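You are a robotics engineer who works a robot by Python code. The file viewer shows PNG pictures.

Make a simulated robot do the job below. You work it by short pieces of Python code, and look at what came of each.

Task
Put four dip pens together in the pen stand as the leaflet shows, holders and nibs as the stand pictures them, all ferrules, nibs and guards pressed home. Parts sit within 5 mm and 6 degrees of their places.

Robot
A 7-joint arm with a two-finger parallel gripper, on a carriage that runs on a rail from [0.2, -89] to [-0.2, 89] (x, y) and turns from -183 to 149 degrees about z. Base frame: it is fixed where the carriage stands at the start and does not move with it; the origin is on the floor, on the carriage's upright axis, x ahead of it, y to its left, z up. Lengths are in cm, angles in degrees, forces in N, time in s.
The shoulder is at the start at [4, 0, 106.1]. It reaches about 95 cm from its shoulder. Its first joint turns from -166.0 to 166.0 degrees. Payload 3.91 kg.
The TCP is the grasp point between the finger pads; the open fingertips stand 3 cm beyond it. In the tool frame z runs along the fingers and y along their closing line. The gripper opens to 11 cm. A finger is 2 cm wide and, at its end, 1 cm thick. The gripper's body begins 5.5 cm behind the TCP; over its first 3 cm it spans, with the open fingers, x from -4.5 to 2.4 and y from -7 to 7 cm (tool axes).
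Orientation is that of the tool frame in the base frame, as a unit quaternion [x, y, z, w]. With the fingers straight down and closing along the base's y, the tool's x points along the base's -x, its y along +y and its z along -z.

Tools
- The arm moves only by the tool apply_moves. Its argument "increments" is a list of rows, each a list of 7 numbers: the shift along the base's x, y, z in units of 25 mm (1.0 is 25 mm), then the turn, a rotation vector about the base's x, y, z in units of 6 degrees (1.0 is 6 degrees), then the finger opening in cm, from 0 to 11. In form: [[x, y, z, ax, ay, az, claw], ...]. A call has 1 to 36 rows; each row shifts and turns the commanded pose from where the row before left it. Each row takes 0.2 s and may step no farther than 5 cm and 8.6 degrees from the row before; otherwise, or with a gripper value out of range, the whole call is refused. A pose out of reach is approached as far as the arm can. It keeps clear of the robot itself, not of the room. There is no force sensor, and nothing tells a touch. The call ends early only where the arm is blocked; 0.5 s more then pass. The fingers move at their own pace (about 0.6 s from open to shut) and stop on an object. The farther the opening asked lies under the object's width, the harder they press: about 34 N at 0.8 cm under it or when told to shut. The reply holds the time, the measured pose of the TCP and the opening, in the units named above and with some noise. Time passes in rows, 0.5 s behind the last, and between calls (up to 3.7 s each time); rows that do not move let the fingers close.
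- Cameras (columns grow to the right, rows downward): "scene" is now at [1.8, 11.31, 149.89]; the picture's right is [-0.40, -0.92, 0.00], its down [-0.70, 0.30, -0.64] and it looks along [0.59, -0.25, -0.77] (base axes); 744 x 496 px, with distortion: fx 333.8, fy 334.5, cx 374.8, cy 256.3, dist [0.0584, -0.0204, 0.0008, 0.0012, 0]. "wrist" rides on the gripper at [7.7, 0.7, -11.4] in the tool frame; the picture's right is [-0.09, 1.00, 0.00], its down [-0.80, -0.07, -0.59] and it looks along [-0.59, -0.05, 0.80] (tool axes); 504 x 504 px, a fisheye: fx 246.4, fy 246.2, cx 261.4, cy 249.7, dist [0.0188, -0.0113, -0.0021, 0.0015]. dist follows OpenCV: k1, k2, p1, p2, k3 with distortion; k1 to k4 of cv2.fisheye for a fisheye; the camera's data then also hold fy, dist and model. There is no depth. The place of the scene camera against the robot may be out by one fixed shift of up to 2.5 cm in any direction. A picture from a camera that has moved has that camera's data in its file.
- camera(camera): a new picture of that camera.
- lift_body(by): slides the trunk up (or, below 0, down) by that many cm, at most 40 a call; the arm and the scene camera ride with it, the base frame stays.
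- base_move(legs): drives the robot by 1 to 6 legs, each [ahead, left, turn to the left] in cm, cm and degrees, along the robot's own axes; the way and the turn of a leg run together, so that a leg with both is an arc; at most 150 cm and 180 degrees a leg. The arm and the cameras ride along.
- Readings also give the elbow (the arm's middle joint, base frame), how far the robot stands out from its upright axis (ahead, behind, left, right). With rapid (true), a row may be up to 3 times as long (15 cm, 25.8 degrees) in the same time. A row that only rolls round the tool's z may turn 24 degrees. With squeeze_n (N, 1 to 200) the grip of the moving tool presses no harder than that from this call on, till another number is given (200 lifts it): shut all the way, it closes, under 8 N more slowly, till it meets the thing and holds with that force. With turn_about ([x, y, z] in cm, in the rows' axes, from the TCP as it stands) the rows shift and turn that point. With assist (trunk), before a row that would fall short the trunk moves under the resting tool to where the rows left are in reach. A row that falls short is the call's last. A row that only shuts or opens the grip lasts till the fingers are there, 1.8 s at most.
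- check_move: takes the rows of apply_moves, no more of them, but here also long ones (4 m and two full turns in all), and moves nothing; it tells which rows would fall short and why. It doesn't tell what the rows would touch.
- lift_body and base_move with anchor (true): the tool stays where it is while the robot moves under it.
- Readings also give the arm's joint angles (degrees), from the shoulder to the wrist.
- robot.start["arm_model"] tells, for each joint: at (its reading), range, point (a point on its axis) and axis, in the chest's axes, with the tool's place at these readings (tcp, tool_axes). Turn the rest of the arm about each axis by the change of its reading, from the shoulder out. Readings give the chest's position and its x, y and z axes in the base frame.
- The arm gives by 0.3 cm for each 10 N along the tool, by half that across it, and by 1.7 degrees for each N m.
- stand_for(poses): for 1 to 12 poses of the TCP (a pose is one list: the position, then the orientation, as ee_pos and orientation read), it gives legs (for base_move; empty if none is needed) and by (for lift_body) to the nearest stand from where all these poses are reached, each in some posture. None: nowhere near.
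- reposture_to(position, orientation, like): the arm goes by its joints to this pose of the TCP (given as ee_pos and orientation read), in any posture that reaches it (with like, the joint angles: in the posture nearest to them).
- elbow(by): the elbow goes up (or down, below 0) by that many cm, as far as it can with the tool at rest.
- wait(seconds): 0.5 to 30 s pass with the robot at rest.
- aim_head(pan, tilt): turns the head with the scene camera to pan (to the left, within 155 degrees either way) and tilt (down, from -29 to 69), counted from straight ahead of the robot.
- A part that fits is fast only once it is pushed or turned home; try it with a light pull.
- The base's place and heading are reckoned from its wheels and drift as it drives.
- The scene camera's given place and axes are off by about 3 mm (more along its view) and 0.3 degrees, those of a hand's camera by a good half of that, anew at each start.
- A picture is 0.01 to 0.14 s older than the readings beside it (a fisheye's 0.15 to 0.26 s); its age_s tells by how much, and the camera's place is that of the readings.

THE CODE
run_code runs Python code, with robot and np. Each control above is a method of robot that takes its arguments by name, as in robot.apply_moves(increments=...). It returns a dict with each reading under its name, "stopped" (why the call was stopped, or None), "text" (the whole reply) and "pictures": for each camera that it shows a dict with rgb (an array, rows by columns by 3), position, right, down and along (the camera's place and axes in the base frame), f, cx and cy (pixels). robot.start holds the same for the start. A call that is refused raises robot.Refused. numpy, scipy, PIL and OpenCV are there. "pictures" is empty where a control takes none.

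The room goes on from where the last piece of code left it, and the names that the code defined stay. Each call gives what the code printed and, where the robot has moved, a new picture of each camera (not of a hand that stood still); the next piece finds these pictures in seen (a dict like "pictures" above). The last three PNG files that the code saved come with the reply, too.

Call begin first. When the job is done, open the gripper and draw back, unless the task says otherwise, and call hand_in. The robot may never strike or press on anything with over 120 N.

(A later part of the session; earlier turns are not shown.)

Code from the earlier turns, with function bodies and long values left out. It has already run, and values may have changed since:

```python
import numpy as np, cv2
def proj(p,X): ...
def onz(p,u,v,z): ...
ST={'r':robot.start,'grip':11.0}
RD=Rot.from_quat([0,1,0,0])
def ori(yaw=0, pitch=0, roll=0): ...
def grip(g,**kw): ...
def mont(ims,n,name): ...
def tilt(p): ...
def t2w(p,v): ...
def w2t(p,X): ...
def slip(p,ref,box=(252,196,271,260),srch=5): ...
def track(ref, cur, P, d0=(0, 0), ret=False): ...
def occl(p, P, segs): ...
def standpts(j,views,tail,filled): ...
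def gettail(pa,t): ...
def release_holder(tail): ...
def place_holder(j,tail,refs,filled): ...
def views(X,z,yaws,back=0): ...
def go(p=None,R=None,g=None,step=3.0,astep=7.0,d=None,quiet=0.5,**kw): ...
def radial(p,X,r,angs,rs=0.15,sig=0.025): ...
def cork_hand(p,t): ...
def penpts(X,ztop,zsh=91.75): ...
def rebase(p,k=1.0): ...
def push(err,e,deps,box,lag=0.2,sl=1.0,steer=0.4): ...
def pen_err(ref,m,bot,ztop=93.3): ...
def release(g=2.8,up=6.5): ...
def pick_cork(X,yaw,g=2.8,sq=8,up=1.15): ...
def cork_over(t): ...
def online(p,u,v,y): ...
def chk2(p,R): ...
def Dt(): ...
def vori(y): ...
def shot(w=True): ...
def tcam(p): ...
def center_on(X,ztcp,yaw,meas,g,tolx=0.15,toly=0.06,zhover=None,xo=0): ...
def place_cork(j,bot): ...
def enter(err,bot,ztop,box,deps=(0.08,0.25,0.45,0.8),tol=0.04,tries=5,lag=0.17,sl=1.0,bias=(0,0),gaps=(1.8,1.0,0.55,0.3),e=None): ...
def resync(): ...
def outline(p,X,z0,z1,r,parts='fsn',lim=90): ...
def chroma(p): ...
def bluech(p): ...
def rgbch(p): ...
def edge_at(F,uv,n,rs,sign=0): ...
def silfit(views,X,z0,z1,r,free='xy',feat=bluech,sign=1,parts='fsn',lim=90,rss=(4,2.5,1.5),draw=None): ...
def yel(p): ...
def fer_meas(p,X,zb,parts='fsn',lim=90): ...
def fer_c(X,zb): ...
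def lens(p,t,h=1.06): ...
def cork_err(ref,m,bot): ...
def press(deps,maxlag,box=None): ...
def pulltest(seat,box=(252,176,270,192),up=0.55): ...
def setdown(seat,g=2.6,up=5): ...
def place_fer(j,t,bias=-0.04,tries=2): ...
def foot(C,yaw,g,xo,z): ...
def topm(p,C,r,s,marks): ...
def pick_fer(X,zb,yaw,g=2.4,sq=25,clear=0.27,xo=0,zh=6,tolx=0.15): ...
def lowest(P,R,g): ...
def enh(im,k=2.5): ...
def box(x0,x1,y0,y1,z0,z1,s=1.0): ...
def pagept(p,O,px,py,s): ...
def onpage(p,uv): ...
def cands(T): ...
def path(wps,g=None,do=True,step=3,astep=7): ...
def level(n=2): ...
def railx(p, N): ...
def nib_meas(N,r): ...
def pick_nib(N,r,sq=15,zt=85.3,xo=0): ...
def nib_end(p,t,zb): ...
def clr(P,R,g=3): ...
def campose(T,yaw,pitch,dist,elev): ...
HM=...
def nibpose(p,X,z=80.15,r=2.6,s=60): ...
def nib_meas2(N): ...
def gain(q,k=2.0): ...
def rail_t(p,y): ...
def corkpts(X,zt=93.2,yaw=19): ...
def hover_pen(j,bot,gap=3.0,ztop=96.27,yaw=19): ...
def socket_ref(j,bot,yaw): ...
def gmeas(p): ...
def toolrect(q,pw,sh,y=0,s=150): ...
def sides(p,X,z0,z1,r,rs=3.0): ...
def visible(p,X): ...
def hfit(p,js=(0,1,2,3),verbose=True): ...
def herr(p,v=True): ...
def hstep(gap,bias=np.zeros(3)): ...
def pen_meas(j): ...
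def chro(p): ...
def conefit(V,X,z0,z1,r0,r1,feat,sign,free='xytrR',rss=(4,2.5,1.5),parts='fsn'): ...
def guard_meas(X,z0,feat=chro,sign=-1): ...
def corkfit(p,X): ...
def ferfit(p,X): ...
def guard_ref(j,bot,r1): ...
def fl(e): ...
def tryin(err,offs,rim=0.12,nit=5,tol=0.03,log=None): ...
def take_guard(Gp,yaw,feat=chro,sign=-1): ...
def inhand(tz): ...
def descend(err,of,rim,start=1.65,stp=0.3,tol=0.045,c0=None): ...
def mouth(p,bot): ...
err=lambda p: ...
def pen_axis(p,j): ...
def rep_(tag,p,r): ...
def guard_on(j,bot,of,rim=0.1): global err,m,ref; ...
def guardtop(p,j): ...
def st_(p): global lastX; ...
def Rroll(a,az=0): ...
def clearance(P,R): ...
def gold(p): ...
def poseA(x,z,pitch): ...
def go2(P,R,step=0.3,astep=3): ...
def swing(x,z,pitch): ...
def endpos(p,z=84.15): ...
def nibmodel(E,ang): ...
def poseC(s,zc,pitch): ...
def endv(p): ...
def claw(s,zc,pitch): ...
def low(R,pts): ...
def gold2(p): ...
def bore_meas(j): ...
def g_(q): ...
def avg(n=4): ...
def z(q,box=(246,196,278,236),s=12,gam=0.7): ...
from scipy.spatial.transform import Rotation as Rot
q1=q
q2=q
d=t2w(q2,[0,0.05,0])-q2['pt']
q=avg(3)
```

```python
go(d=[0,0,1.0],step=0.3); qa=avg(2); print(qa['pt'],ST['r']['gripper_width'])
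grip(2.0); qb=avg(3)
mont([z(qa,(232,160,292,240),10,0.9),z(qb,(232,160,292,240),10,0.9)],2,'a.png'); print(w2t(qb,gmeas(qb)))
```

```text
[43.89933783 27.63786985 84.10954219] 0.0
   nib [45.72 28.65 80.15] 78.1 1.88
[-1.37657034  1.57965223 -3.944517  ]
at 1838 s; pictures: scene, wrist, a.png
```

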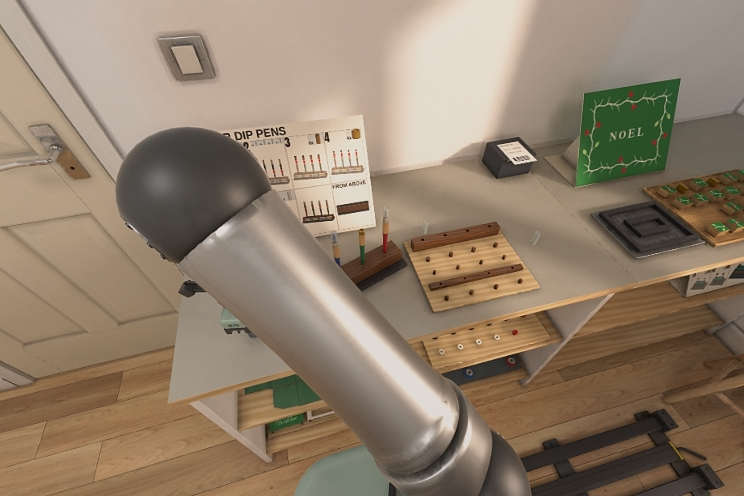

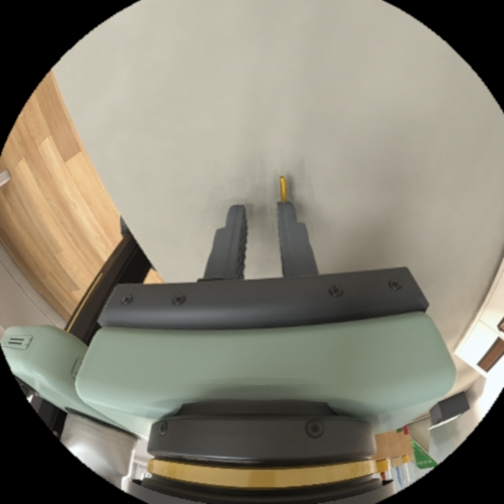

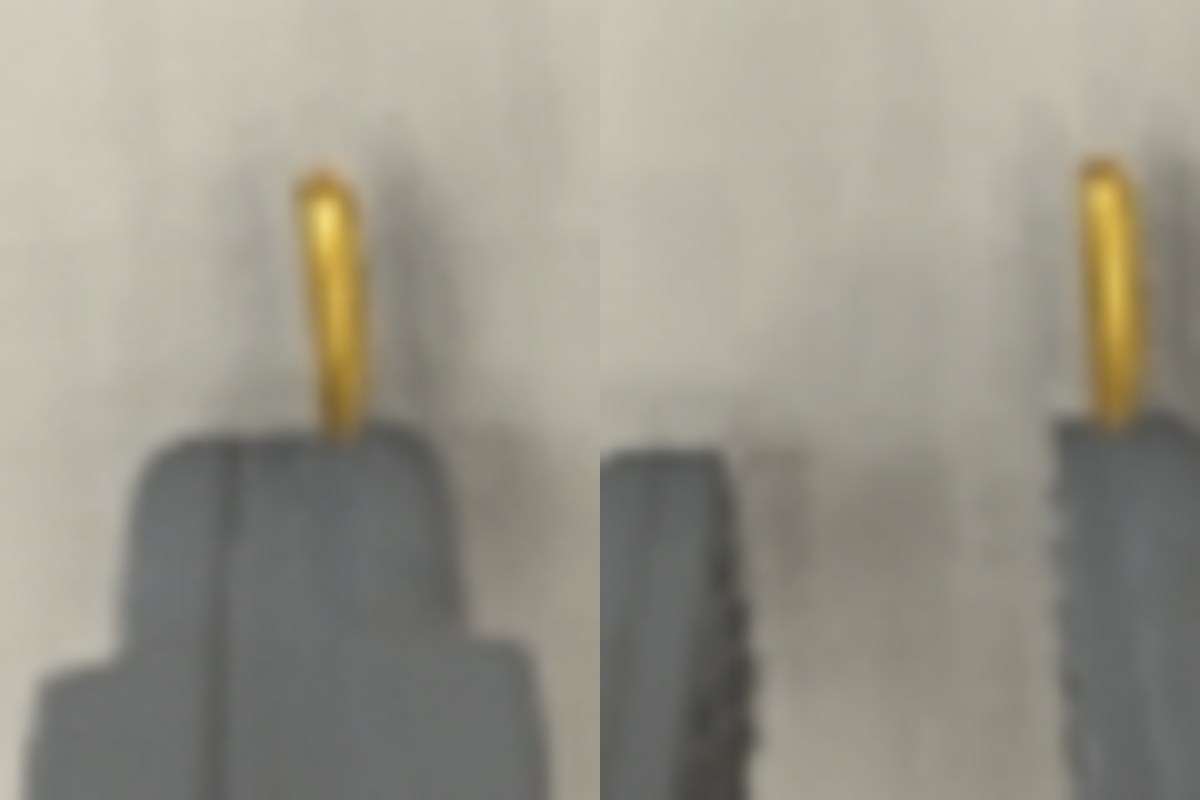

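```python
uy=t2w(qb,[0,1,0])-qb['pt']; uy[2]=0; ux=t2w(qb,[1,0,0])-qb['pt']; ux[2]=0
zc0=ST['cp'][2]-1.0
L=[qb]
for dz in (0.45,0.2,0.0):
    go([ST['cp'][0],ST['cp'][1],zc0+dz],step=0.25,quiet=1.0); q=avg(3); print(dz,q['pt'][2].round(3),(q['pt'][2]-ST['cp'][2]).round(3))
L.append(q)
for k in range(2):
    go(d=uy*0.5,step=0.15,quiet=1.0); q=avg(3); L.append(q); print(q['pt'].round(3),(q['pt']-ST['cp']).round(3),tilt(q))
mont([z(q,(250,165,310,225),8,0.9) for q in L],2,'a.png')
```

```text
0.45 83.511 0.042
0.2 83.313 0.094
0.0 83.179 0.16
[44.362 27.521 83.26 ] [-0.024 -0.012  0.241] [-0.22 -0.06]
[44.892 27.394 83.229] [ 0.017 -0.036  0.21 ] [-0.33 -0.01]
at 1845 s; pictures: scene, wrist, a.png
```

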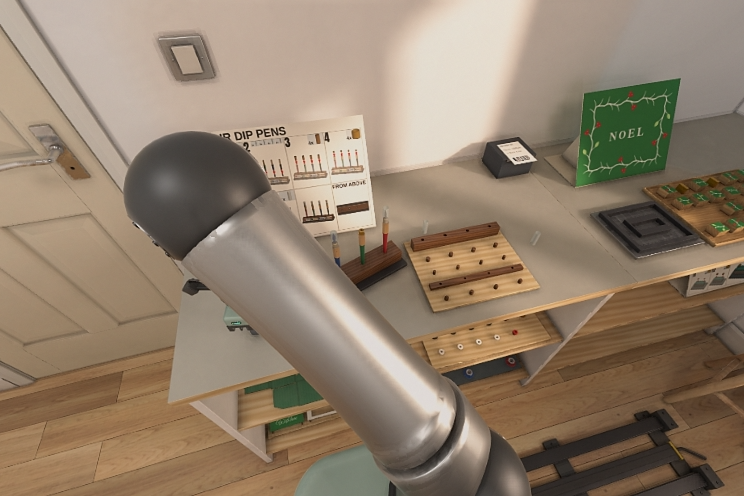

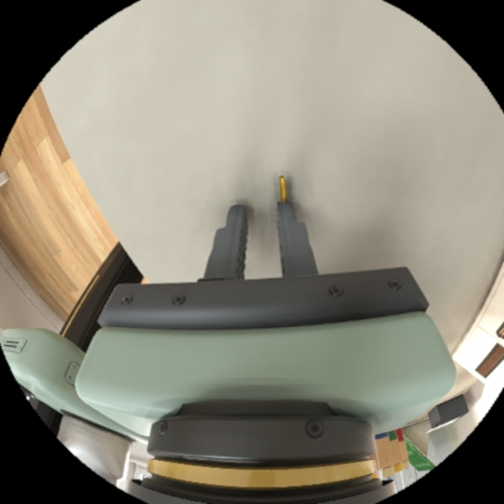

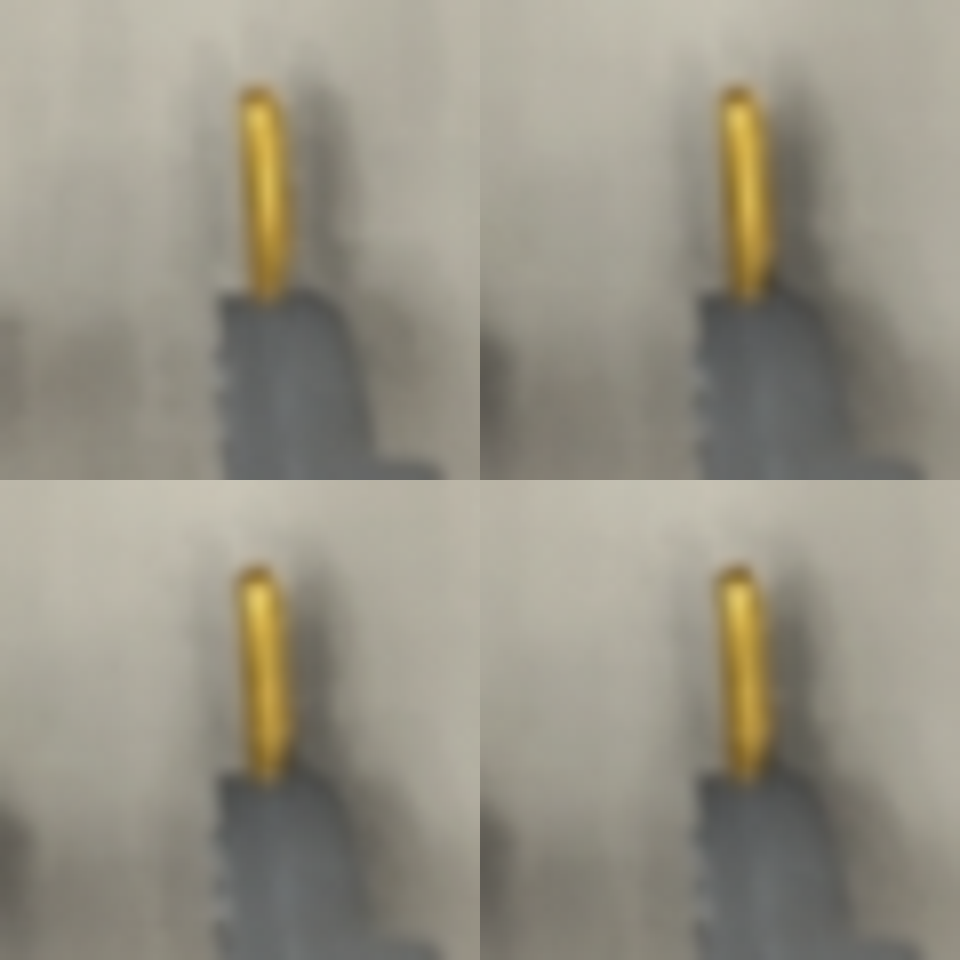

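```python
L=[q]
for dd in (-uy*0.7,-uy*0.7,ux*0.8,ux*0.8,-ux*1.6):
    go(d=dd,step=0.2,quiet=1.0); q=avg(3); L.append(q); print(q['pt'].round(3),(q['pt']-ST['cp']).round(3),tilt(q))
mont([z(q,(255,165,305,225),8,0.9) for q in L],3,'a.png')
```

```text
[44.398 27.431 83.216] [ 0.208 -0.143  0.197] [ 0.09 -0.02]
[43.576 27.673 83.144] [ 0.07  -0.046  0.124] [-0.23 -0.19]
[43.298 26.888 83.223] [-0.042 -0.049  0.203] [-0.1   0.09]
[43.182 26.092 83.248] [ 0.007 -0.062  0.229] [-0.21 -0.04]
[43.504 27.657 83.188] [-0.002 -0.063  0.169] [-0.34 -0.16]
at 1854 s; pictures: scene, wrist, a.png
```

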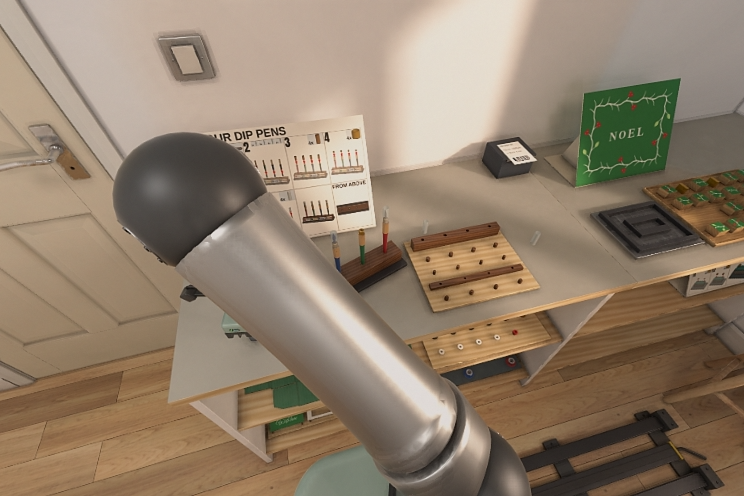

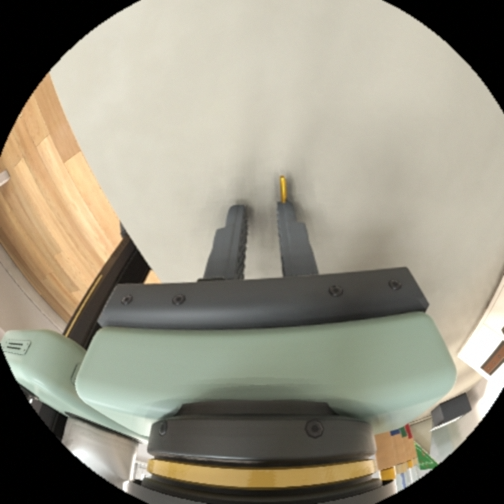

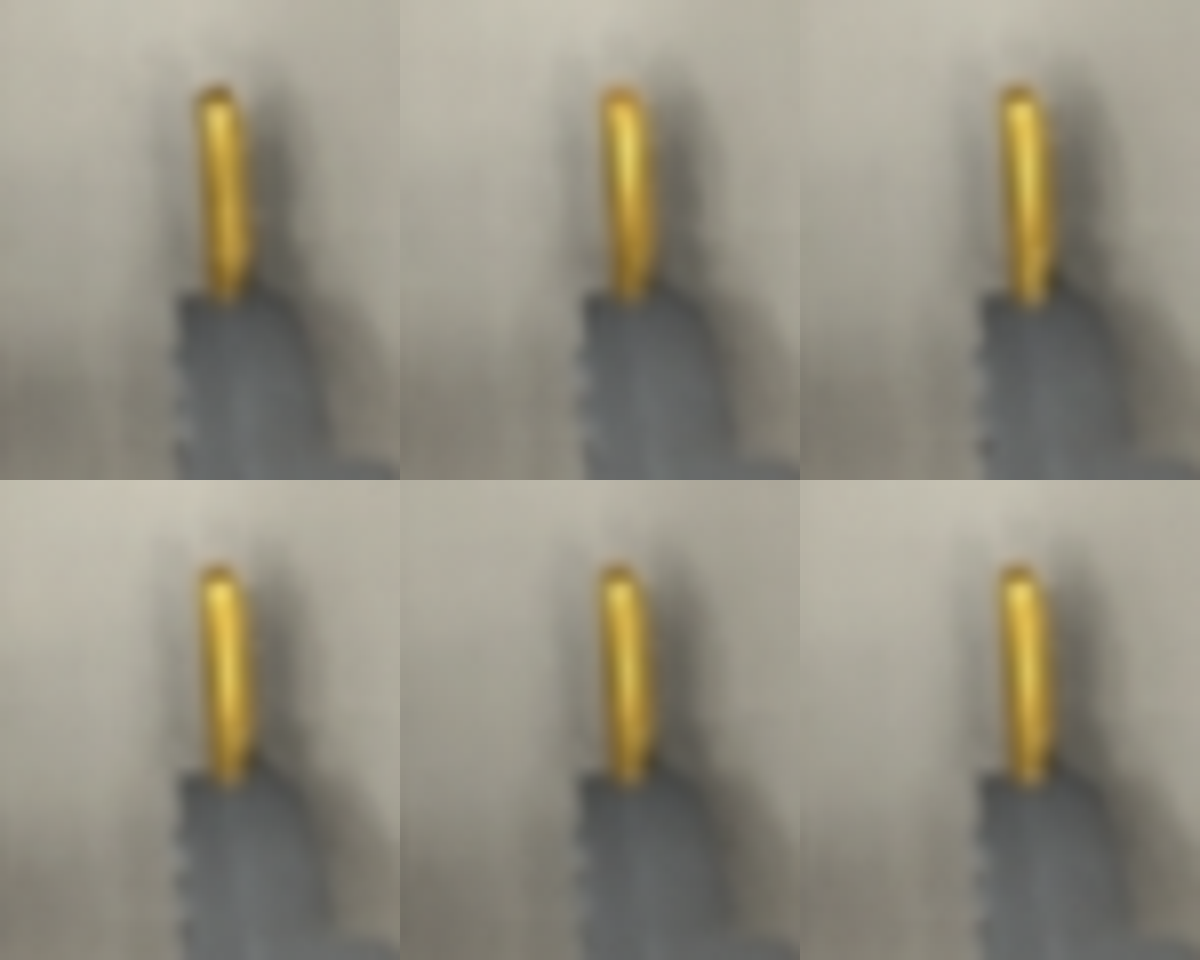

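```python
go(d=[0,0,2.0],step=0.5,quiet=1.0)
import linecache
ks=sorted([k for k in linecache.cache if k.startswith('code')],key=lambda s:int(s[4:]))
print(len(ks),ks[-3:])
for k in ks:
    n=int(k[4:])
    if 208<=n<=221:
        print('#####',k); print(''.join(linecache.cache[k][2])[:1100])
```

```text
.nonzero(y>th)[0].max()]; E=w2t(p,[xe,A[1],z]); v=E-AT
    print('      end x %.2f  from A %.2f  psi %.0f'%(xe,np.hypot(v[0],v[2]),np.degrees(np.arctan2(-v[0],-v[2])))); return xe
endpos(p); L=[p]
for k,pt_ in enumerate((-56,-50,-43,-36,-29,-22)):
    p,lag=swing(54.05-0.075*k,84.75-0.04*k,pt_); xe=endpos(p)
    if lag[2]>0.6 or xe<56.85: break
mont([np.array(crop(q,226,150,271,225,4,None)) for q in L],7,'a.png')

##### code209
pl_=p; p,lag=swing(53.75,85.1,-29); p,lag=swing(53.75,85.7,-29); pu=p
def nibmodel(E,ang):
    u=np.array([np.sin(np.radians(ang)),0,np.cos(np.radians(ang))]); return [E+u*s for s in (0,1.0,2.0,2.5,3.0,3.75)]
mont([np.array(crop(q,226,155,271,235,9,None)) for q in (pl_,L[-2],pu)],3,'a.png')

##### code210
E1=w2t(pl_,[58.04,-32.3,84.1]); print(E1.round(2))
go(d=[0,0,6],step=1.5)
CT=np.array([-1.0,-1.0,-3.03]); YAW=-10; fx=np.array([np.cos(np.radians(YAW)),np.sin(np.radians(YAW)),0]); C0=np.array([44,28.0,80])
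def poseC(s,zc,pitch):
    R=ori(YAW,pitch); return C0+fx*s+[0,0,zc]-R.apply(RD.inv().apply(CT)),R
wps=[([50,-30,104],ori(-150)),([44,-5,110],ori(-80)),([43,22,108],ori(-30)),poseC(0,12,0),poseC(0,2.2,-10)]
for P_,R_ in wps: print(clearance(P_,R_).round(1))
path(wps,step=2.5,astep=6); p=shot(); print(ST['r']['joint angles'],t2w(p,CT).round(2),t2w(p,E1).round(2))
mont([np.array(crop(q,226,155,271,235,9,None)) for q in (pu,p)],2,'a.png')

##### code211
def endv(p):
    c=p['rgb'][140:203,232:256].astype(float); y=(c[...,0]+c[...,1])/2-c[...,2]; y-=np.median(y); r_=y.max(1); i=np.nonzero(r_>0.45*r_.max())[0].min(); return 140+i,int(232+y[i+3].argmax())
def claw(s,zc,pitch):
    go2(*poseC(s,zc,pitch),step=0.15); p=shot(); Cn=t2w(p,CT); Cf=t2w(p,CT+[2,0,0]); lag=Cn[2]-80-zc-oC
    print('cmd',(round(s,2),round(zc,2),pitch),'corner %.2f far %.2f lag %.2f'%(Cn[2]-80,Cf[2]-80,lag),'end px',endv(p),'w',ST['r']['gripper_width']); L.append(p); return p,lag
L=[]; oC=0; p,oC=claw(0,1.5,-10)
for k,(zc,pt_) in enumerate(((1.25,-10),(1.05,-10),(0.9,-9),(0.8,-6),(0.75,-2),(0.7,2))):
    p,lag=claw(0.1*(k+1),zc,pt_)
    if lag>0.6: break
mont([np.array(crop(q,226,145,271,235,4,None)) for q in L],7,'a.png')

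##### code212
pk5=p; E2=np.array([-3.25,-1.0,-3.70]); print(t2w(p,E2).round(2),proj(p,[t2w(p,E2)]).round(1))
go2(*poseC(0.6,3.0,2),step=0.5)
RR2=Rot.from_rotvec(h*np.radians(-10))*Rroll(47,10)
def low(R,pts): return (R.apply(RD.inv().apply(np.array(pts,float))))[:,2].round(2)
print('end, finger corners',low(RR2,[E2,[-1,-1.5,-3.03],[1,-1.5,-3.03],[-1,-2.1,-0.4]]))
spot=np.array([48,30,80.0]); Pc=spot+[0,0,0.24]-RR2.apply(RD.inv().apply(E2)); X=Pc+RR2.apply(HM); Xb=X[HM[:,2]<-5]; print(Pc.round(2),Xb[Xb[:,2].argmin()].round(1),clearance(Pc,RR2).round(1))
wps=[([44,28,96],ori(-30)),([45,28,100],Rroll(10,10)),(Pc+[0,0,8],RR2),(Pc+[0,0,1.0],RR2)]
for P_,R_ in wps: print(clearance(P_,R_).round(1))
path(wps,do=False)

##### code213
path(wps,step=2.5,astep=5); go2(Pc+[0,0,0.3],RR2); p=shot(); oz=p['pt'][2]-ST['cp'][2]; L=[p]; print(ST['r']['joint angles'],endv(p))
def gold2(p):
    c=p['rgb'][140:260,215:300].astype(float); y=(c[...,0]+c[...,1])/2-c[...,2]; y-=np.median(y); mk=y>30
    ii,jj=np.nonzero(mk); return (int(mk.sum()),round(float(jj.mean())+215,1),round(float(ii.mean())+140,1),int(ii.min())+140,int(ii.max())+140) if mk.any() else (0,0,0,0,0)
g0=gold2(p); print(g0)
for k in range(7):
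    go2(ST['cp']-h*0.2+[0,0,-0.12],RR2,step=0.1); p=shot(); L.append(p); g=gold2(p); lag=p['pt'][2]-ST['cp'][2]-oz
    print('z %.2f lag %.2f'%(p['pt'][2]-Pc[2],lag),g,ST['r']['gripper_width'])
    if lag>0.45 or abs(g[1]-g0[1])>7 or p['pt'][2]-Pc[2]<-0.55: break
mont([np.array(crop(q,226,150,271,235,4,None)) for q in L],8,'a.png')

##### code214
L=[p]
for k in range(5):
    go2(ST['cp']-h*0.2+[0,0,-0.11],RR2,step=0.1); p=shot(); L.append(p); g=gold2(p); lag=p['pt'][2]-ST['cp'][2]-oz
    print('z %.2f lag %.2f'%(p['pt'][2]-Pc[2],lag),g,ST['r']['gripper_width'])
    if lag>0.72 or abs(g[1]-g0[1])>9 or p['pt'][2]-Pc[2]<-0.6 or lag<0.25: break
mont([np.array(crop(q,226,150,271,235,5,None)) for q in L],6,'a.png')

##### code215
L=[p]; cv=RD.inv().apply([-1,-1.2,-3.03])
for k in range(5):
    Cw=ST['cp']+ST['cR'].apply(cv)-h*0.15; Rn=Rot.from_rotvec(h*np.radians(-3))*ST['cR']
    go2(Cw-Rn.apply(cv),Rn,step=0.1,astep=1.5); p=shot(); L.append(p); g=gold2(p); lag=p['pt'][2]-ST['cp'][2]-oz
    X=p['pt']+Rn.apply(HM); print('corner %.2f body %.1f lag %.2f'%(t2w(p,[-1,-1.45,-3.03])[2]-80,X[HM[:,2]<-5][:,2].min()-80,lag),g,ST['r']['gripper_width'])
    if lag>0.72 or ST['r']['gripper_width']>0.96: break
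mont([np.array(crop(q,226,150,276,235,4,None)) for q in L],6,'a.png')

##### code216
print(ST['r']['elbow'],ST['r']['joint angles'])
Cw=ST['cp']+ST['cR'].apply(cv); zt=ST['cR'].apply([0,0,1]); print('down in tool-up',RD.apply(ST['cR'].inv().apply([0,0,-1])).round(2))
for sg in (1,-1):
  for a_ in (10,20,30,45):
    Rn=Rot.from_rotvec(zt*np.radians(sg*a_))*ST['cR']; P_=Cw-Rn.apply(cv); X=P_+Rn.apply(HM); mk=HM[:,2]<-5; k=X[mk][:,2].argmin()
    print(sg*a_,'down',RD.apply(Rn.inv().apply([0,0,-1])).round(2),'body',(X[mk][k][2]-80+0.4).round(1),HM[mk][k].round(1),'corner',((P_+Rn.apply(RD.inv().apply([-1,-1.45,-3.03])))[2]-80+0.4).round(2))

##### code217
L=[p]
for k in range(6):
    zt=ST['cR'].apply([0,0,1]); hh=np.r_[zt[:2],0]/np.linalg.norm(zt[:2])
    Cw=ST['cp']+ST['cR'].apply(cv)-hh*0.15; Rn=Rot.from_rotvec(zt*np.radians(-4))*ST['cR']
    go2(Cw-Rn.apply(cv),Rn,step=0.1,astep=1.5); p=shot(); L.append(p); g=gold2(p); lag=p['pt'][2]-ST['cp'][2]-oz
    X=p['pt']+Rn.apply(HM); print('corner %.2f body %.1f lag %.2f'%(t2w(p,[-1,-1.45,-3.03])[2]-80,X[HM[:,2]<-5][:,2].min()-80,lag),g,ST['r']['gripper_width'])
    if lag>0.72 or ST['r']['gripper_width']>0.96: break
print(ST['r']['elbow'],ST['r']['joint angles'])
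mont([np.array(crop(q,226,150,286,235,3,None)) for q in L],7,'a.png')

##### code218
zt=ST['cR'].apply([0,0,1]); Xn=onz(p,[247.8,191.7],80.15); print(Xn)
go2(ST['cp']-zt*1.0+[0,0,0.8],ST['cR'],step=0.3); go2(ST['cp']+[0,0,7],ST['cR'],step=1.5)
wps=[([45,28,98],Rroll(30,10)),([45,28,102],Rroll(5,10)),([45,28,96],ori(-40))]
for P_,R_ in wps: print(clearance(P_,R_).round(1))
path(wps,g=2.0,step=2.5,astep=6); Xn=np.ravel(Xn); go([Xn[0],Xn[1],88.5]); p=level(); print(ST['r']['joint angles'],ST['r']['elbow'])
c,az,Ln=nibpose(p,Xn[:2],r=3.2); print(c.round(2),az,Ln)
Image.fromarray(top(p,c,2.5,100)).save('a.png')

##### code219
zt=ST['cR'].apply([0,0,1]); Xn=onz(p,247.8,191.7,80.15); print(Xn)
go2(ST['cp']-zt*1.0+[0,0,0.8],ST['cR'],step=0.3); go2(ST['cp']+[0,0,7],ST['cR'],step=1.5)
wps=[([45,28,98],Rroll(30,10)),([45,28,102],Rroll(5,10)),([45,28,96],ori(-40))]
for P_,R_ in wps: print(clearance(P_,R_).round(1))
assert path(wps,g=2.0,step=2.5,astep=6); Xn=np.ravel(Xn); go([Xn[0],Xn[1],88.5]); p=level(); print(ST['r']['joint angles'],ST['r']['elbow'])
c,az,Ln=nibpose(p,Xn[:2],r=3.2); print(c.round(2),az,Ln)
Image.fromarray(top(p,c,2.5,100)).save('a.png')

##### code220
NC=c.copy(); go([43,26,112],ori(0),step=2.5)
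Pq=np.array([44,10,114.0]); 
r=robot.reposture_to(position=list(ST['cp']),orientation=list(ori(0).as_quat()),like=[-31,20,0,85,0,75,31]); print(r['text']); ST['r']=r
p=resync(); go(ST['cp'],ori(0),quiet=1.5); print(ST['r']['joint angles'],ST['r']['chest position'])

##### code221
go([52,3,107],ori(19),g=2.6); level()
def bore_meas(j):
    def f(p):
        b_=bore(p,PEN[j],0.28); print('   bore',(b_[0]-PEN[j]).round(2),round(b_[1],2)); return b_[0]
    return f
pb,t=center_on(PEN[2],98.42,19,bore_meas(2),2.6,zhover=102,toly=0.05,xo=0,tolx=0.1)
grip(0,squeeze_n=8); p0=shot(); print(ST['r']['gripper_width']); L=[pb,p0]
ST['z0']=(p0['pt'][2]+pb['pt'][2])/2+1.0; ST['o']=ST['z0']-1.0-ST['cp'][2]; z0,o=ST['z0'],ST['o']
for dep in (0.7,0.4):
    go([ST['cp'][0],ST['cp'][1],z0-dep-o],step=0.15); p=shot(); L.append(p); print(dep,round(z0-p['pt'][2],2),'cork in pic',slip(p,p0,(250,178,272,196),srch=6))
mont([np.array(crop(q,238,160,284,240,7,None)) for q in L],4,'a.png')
at 1855 s; pictures: scene, wrist
```

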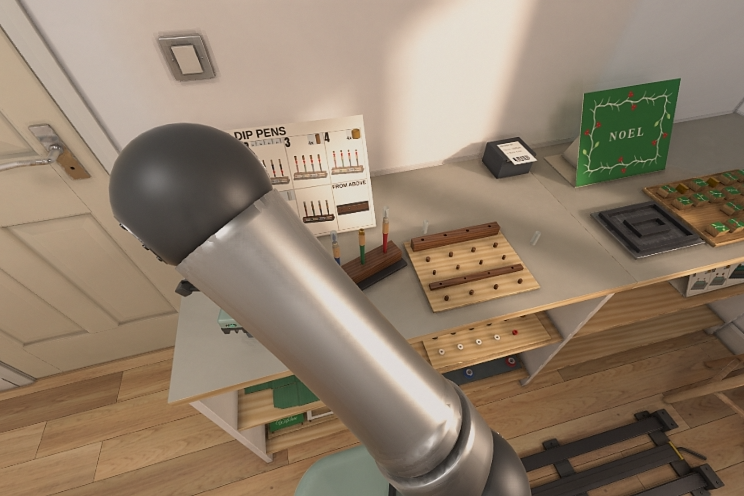

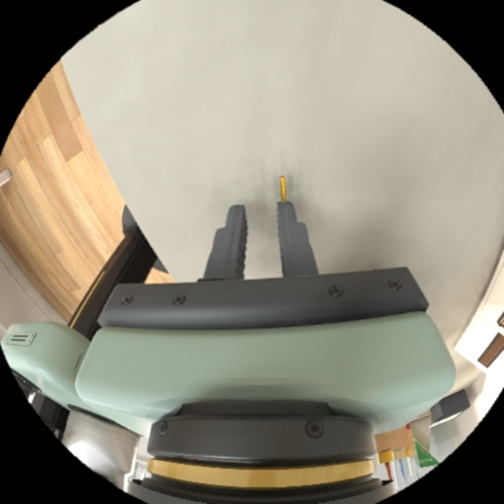

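```python
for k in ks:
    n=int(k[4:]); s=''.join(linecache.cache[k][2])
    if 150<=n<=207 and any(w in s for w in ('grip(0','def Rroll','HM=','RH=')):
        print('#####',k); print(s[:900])
print(HM.shape,HM.min(0),HM.max(0),RD.as_matrix().round(1))
```

```text
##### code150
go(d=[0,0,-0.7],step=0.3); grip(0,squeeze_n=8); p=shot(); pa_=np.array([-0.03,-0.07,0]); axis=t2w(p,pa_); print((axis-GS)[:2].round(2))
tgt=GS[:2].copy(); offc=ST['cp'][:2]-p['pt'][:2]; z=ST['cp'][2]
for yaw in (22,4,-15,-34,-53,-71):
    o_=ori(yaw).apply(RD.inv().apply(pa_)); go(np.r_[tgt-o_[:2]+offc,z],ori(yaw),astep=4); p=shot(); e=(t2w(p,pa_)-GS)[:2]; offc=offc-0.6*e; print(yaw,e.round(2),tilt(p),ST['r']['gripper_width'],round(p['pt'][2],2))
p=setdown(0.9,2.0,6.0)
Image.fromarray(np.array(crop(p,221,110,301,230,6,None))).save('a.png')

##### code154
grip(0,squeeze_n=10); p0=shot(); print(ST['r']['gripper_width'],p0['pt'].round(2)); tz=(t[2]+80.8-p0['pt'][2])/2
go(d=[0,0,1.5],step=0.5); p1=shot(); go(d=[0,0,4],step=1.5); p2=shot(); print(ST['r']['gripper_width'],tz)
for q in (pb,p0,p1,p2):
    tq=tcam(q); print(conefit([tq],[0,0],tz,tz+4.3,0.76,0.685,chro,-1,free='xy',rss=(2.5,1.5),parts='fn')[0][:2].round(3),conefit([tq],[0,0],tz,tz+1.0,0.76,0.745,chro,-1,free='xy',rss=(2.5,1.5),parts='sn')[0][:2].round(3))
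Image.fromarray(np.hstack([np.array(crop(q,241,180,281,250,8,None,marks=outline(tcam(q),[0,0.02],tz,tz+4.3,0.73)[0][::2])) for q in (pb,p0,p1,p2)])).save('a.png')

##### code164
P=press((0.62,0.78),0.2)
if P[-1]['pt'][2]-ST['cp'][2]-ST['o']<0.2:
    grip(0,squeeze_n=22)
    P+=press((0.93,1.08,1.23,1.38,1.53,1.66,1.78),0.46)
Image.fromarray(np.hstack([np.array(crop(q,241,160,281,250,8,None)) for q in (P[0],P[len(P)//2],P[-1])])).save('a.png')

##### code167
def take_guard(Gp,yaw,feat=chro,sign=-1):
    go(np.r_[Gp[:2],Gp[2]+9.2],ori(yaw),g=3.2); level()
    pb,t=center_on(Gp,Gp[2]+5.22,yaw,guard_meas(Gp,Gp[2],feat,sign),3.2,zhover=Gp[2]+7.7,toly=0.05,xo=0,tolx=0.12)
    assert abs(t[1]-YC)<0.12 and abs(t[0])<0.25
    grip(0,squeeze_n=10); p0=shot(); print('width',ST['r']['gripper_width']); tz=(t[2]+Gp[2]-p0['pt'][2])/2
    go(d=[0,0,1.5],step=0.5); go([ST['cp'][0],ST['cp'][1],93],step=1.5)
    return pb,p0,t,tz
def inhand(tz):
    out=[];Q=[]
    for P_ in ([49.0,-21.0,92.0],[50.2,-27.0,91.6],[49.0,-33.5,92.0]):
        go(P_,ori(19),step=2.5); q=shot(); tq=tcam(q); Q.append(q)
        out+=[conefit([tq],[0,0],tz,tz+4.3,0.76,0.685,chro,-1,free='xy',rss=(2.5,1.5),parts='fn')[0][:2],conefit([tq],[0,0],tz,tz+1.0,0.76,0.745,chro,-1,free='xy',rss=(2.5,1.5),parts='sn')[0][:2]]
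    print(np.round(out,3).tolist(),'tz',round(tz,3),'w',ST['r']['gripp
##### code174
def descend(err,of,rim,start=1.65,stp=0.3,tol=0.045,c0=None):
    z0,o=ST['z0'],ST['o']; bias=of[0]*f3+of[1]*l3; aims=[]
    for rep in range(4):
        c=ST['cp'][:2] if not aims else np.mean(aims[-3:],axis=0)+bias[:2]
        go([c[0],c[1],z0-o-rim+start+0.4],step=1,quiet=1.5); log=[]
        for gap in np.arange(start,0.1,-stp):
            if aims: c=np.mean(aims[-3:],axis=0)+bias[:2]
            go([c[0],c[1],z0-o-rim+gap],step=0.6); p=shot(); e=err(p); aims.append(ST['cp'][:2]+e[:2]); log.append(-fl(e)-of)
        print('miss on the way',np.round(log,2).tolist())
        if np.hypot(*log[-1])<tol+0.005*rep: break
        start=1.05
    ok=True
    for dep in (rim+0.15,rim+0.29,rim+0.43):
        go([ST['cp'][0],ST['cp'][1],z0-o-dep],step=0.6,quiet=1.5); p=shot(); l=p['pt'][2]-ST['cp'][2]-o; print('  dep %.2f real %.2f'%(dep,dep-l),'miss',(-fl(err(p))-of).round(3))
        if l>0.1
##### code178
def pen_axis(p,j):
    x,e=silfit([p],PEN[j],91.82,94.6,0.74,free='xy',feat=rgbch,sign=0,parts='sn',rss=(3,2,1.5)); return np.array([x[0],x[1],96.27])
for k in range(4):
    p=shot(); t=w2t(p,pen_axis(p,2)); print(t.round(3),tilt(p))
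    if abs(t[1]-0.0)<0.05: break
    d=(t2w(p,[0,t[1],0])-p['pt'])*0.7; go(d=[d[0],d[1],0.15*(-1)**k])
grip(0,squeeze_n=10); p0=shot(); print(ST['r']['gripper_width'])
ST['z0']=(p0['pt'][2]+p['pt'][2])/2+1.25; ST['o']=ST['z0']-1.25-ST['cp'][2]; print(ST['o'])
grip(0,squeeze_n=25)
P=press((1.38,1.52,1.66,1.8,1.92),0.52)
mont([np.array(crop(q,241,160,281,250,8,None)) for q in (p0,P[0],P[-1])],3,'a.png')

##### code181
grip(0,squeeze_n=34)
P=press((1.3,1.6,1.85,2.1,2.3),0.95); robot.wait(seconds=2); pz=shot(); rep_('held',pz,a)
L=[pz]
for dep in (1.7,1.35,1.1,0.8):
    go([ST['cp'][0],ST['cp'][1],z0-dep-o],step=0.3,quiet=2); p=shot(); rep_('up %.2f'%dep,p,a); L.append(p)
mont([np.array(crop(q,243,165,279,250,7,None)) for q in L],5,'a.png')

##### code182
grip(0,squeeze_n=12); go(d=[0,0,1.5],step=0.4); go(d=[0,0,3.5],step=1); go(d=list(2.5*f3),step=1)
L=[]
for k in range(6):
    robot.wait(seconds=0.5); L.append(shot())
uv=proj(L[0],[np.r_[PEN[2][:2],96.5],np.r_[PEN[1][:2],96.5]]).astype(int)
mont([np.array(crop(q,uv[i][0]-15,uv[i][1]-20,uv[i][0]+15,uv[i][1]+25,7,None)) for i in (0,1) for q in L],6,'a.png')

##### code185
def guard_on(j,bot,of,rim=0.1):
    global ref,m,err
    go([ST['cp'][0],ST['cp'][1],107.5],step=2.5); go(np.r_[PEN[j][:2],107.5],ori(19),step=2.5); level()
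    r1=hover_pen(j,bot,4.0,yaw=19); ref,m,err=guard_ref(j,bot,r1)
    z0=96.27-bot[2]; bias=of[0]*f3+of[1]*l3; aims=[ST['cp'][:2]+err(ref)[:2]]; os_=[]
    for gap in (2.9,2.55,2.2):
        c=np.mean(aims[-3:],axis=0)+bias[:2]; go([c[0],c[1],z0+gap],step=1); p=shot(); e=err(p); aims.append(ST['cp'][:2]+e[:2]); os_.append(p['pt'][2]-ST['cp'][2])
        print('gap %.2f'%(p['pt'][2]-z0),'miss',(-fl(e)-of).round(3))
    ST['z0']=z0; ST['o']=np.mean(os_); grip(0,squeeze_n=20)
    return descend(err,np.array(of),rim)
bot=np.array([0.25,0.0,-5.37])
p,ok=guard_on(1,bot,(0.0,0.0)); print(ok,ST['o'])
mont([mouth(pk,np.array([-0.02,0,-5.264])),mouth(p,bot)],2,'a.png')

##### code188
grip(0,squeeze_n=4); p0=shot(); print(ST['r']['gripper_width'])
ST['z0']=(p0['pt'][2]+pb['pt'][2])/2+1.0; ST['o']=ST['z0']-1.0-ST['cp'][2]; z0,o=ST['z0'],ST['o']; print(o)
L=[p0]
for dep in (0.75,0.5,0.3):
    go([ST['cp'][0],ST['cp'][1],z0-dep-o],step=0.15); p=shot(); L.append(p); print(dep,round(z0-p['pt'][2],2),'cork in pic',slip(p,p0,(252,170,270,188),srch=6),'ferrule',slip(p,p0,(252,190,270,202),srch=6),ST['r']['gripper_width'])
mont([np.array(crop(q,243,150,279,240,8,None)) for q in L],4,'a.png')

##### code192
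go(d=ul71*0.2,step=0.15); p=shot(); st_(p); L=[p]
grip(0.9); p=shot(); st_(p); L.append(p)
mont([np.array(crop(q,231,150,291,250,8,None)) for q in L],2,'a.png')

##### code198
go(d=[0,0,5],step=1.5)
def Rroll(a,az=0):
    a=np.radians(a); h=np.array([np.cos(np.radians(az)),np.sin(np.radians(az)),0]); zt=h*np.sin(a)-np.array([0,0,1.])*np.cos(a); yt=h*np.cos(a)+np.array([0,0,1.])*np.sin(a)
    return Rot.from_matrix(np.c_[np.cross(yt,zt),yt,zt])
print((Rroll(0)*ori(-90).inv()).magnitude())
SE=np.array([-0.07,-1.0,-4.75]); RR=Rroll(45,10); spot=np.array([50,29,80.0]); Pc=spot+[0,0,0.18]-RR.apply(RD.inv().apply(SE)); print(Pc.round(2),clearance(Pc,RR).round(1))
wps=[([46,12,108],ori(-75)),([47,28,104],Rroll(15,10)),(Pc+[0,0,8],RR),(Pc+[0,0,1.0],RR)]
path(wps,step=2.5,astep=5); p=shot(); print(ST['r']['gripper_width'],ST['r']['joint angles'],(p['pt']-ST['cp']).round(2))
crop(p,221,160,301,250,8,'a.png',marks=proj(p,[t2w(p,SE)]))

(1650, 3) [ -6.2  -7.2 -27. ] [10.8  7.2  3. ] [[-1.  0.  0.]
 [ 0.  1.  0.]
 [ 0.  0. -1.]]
at 1855 s; pictures: none, as the robot has not moved
```

```python
q=avg(3); tq=tcam(q)
cimg=q['rgb'][165:205,270:296].astype(float); y_=(cimg[...,0]+cimg[...,1])/2-cimg[...,2]; y_-=np.median(y_)
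r_=y_.max(1); i=np.nonzero(r_>0.45*r_.max())[0].min(); 
def cen(i): w=np.clip(y_[i]-0.3*y_[i].max(),0,None); return 270+(w*np.arange(len(w))).sum()/w.sum()
print(165+i,cen(i+3),cen(33))
for zz in (-2.8,-3.0,-3.2):
    print(zz,np.ravel(onz(tq,cen(i+3),165+i-0.5,zz)).round(2),np.ravel(onz(tq,cen(33),198,zz)).round(2))
print(ST['r']['gripper_width'])
def Rn_(az,tiltdeg,phi):
    R=ori(az,tiltdeg); return R*Rot.from_euler('z',phi,degrees=True)
def up_in_tool(R): return RD.apply(R.inv().apply([0,0,1]))
Hu=RD.apply(HM); body=Hu[Hu[:,2]>5]
print(body.min(0),body.max(0))
S_=np.array([-3.05,5.85,-3.0]); cor=np.array([-1,6.5,-3.03])
for ti in (55,60,65,70):
    for ph in (-55,-45,-35):
        R=Rn_(10,ti,ph); n=up_in_tool(R); k=((body-cor)@n).argmin()
        print(ti,ph,n.round(2),'gap %.2f'%((cor-S_)@n),'body above corner %.1f'%((body[k]-cor)@n),body[k].round(1))
```

```text
176 282.08032662362325 283.0983102918587
-2.8 [-2.74  1.51 -2.8 ] [-1.21  1.5  -2.8 ]
-3.0 [-2.67  1.52 -3.  ] [-1.12  1.51 -3.  ]
-3.2 [-2.6   1.54 -3.2 ] [-1.02  1.52 -3.2 ]
2.0
[-10.8  -7.2   5.5] [ 6.2  7.2 27. ]
55 -55 [ 0.47 -0.67  0.57] gap 0.51 body above corner 3.7 [-2.6  7.2  5.5]
55 -45 [ 0.58 -0.58  0.57] gap 0.79 body above corner 3.6 [-2.6  7.2  5.5]
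55 -35 [ 0.67 -0.47  0.57] gap 1.05 body above corner 2.5 [-10.8   3.   10. ]
60 -55 [ 0.5  -0.71  0.5 ] gap 0.54 body above corner 3.0 [-2.6  7.2  5.5]
60 -45 [ 0.61 -0.61  0.5 ] gap 0.84 body above corner 2.7 [-10.8   3.   10. ]
60 -35 [ 0.71 -0.5   0.5 ] gap 1.12 body above corner 1.3 [-10.8   3.   10. ]
65 -55 [ 0.52 -0.74  0.42] gap 0.57 body above corner 2.3 [-2.6  7.2  5.5]
65 -45 [ 0.64 -0.64  0.42] gap 0.88 body above corner 1.5 [-10.8   3.   10. ]
65 -35 [ 0.74 -0.52  0.42] gap 1.17 body above corner 0.1 [-10.8   3.   10. ]
70 -55 [ 0.54 -0.77  0.34] gap 0.59 body above corner 1.5 [-2.6  7.2  5.5]
70 -45 [ 0.66 -0.66  0.34] gap 0.92 body above corner 0.3 [-10.8   3.   10. ]
70 -35 [ 0.77 -0.54  0.34] gap 1.22 body above corner -1.2 [-10.8   3.   10. ]
at 1855 s; pictures: scene, wrist
```

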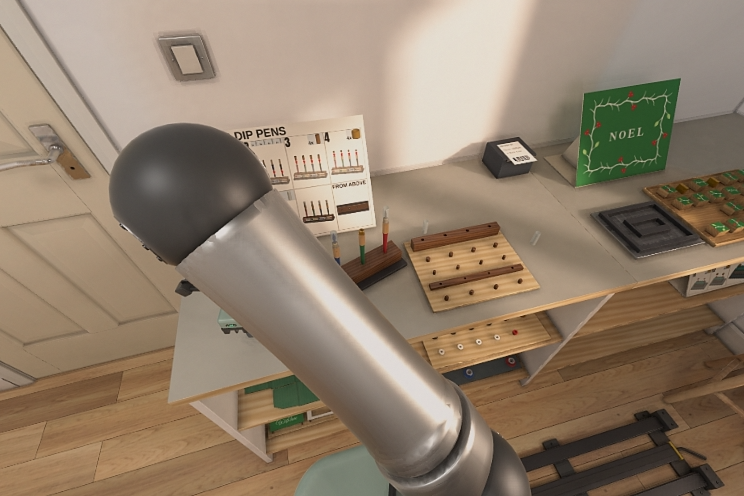

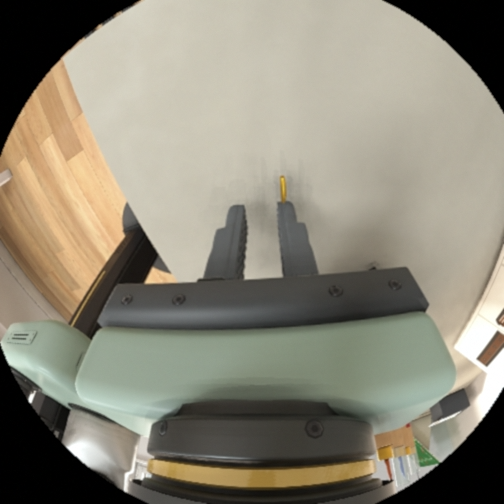

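```python
go(d=[0,0,2.0],step=1); 
Q={}
for g_ in (2.0,6.5,11.0):
    grip(g_,squeeze_n=200); Q[g_]=avg(4); print(ST['r']['gripper_width'])
ims=[]
for g_,q in Q.items():
    uv=proj(tcam(q),[[-1,g_/2+0.5,-3]])[0].astype(int); print(uv)
    ims.append(z(q,(uv[0]-22,uv[1]-34,uv[0]+18,uv[1]+36),12,0.8))
mont(ims,3,'a.png')
```

```text
2.0
6.54
10.95
[283 199]
[317 197]
[349 196]
at 1859 s; pictures: scene, wrist, a.png
```

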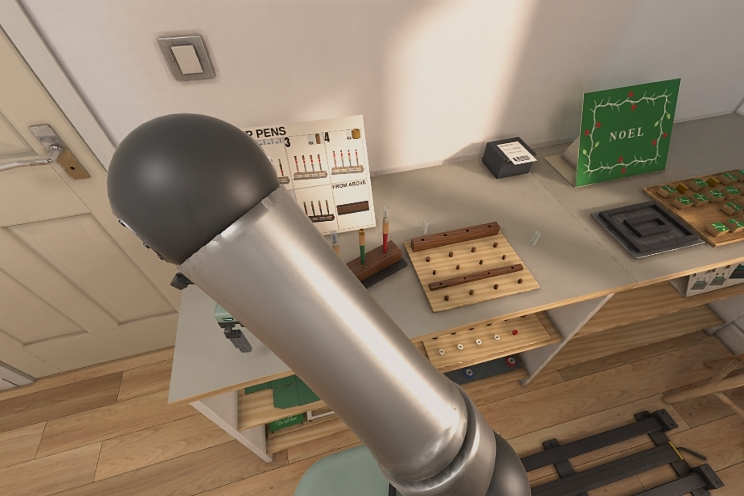

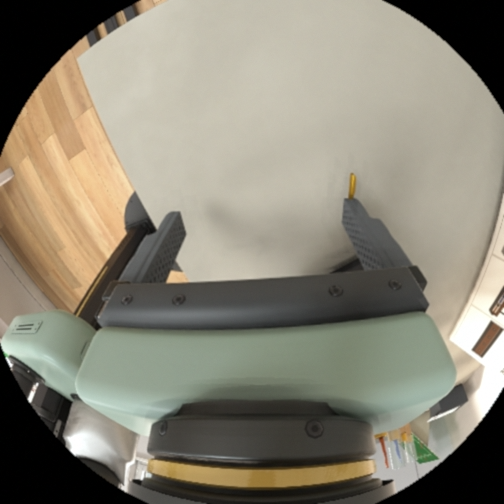

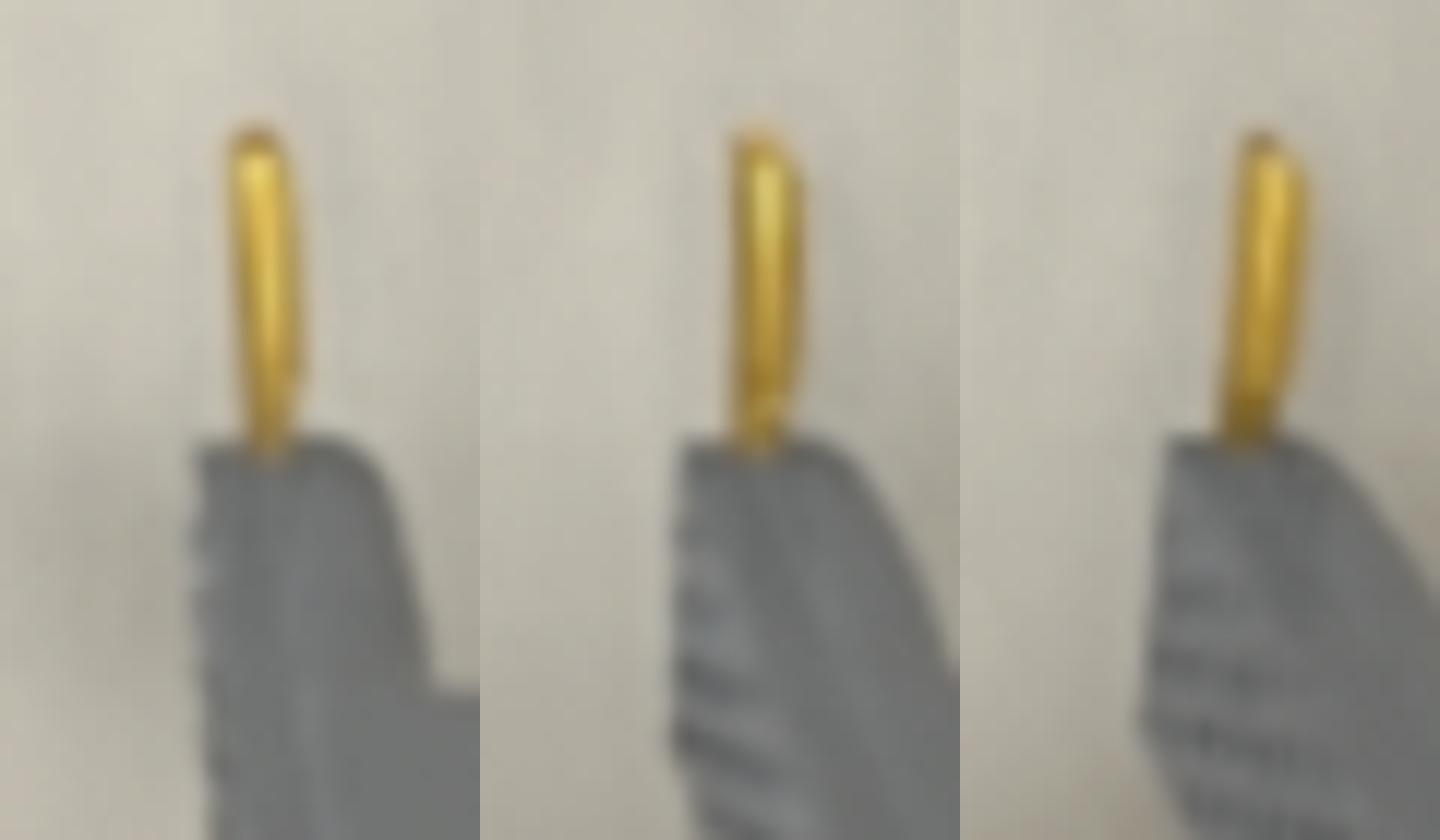

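```python
yR=10.95/2
S_=np.array([-2.68,yR+0.5,-3.0]); cor=np.array([-1,yR+1.0,-3.03])
RP=Rn_(10,60,-45); nP=up_in_tool(RP)
spot=np.array([46,29,80.0]); Pc=spot+[0,0,0.2]-RP.apply(RD.inv().apply(S_)); print(Pc.round(2),nP.round(2),'gap',((cor-S_)@nP).round(2))
wps=[([44,28,102],ori(-100)),([43,28,104],ori(-20)),([43,28,104],ori(55)),(Pc+[0,0,10],Rn_(10,35,-45)),(Pc+[0,0,6],RP),(Pc+[0,0,1.2],RP)]
for P_,R_ in wps: print(clearance(P_,R_).round(1))
path(wps,do=False)
```

```text
[46.86 26.79 87.  ] [ 0.61 -0.61  0.5 ] gap 0.71
[15.5 19.  11.3 17.5]
[17.  21.  11.8 19.2]
[15.5 21.  12.5 19.2]
[16.2 13.4  7.1 12.6]
[16.5  9.5  6.6 10.4]
[16.5  4.7  6.6  7.5]
every row is in reach
at 1859 s; pictures: scene, wrist
```

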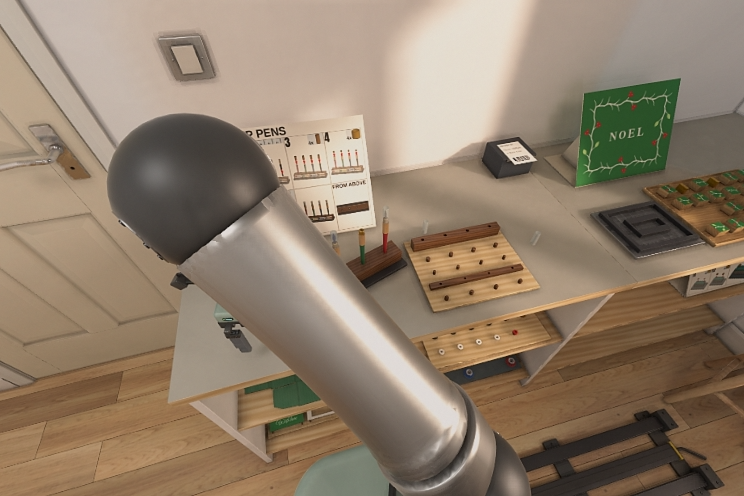

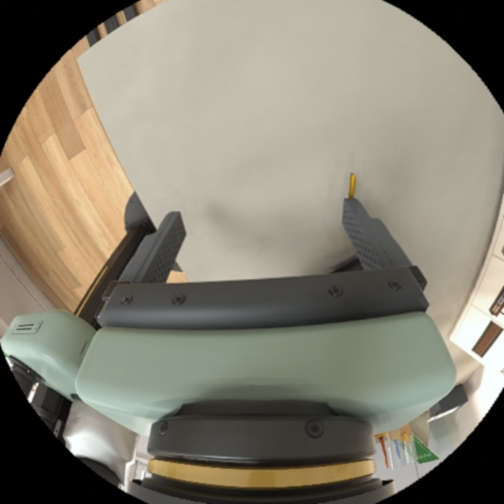

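```python
assert path(wps[:-1],step=2.5,astep=6)
go(Pc+[0,0,1.2],RP,step=1.2)
q=avg(3); print(q['pt']-ST['cp'],ST['r']['joint angles'],ST['r']['elbow'],ST['r']['gripper_width'],t2w(q,S_),t2w(q,cor))
z(q,(310,150,390,230),10,0.8).save('a.png')
```

```text
every row is in reach
[0.10450293 0.1560047  0.17951385] [-99.4, 69.8, -64.5, 134.5, -5.5, -35.4, 31.4] [1.6, 36.59, 117.77] 10.95 [46.09079398 29.196861   81.59470413] [46.25760432 30.7877487  82.31202598]
at 1873 s; pictures: scene, wrist, a.png
```

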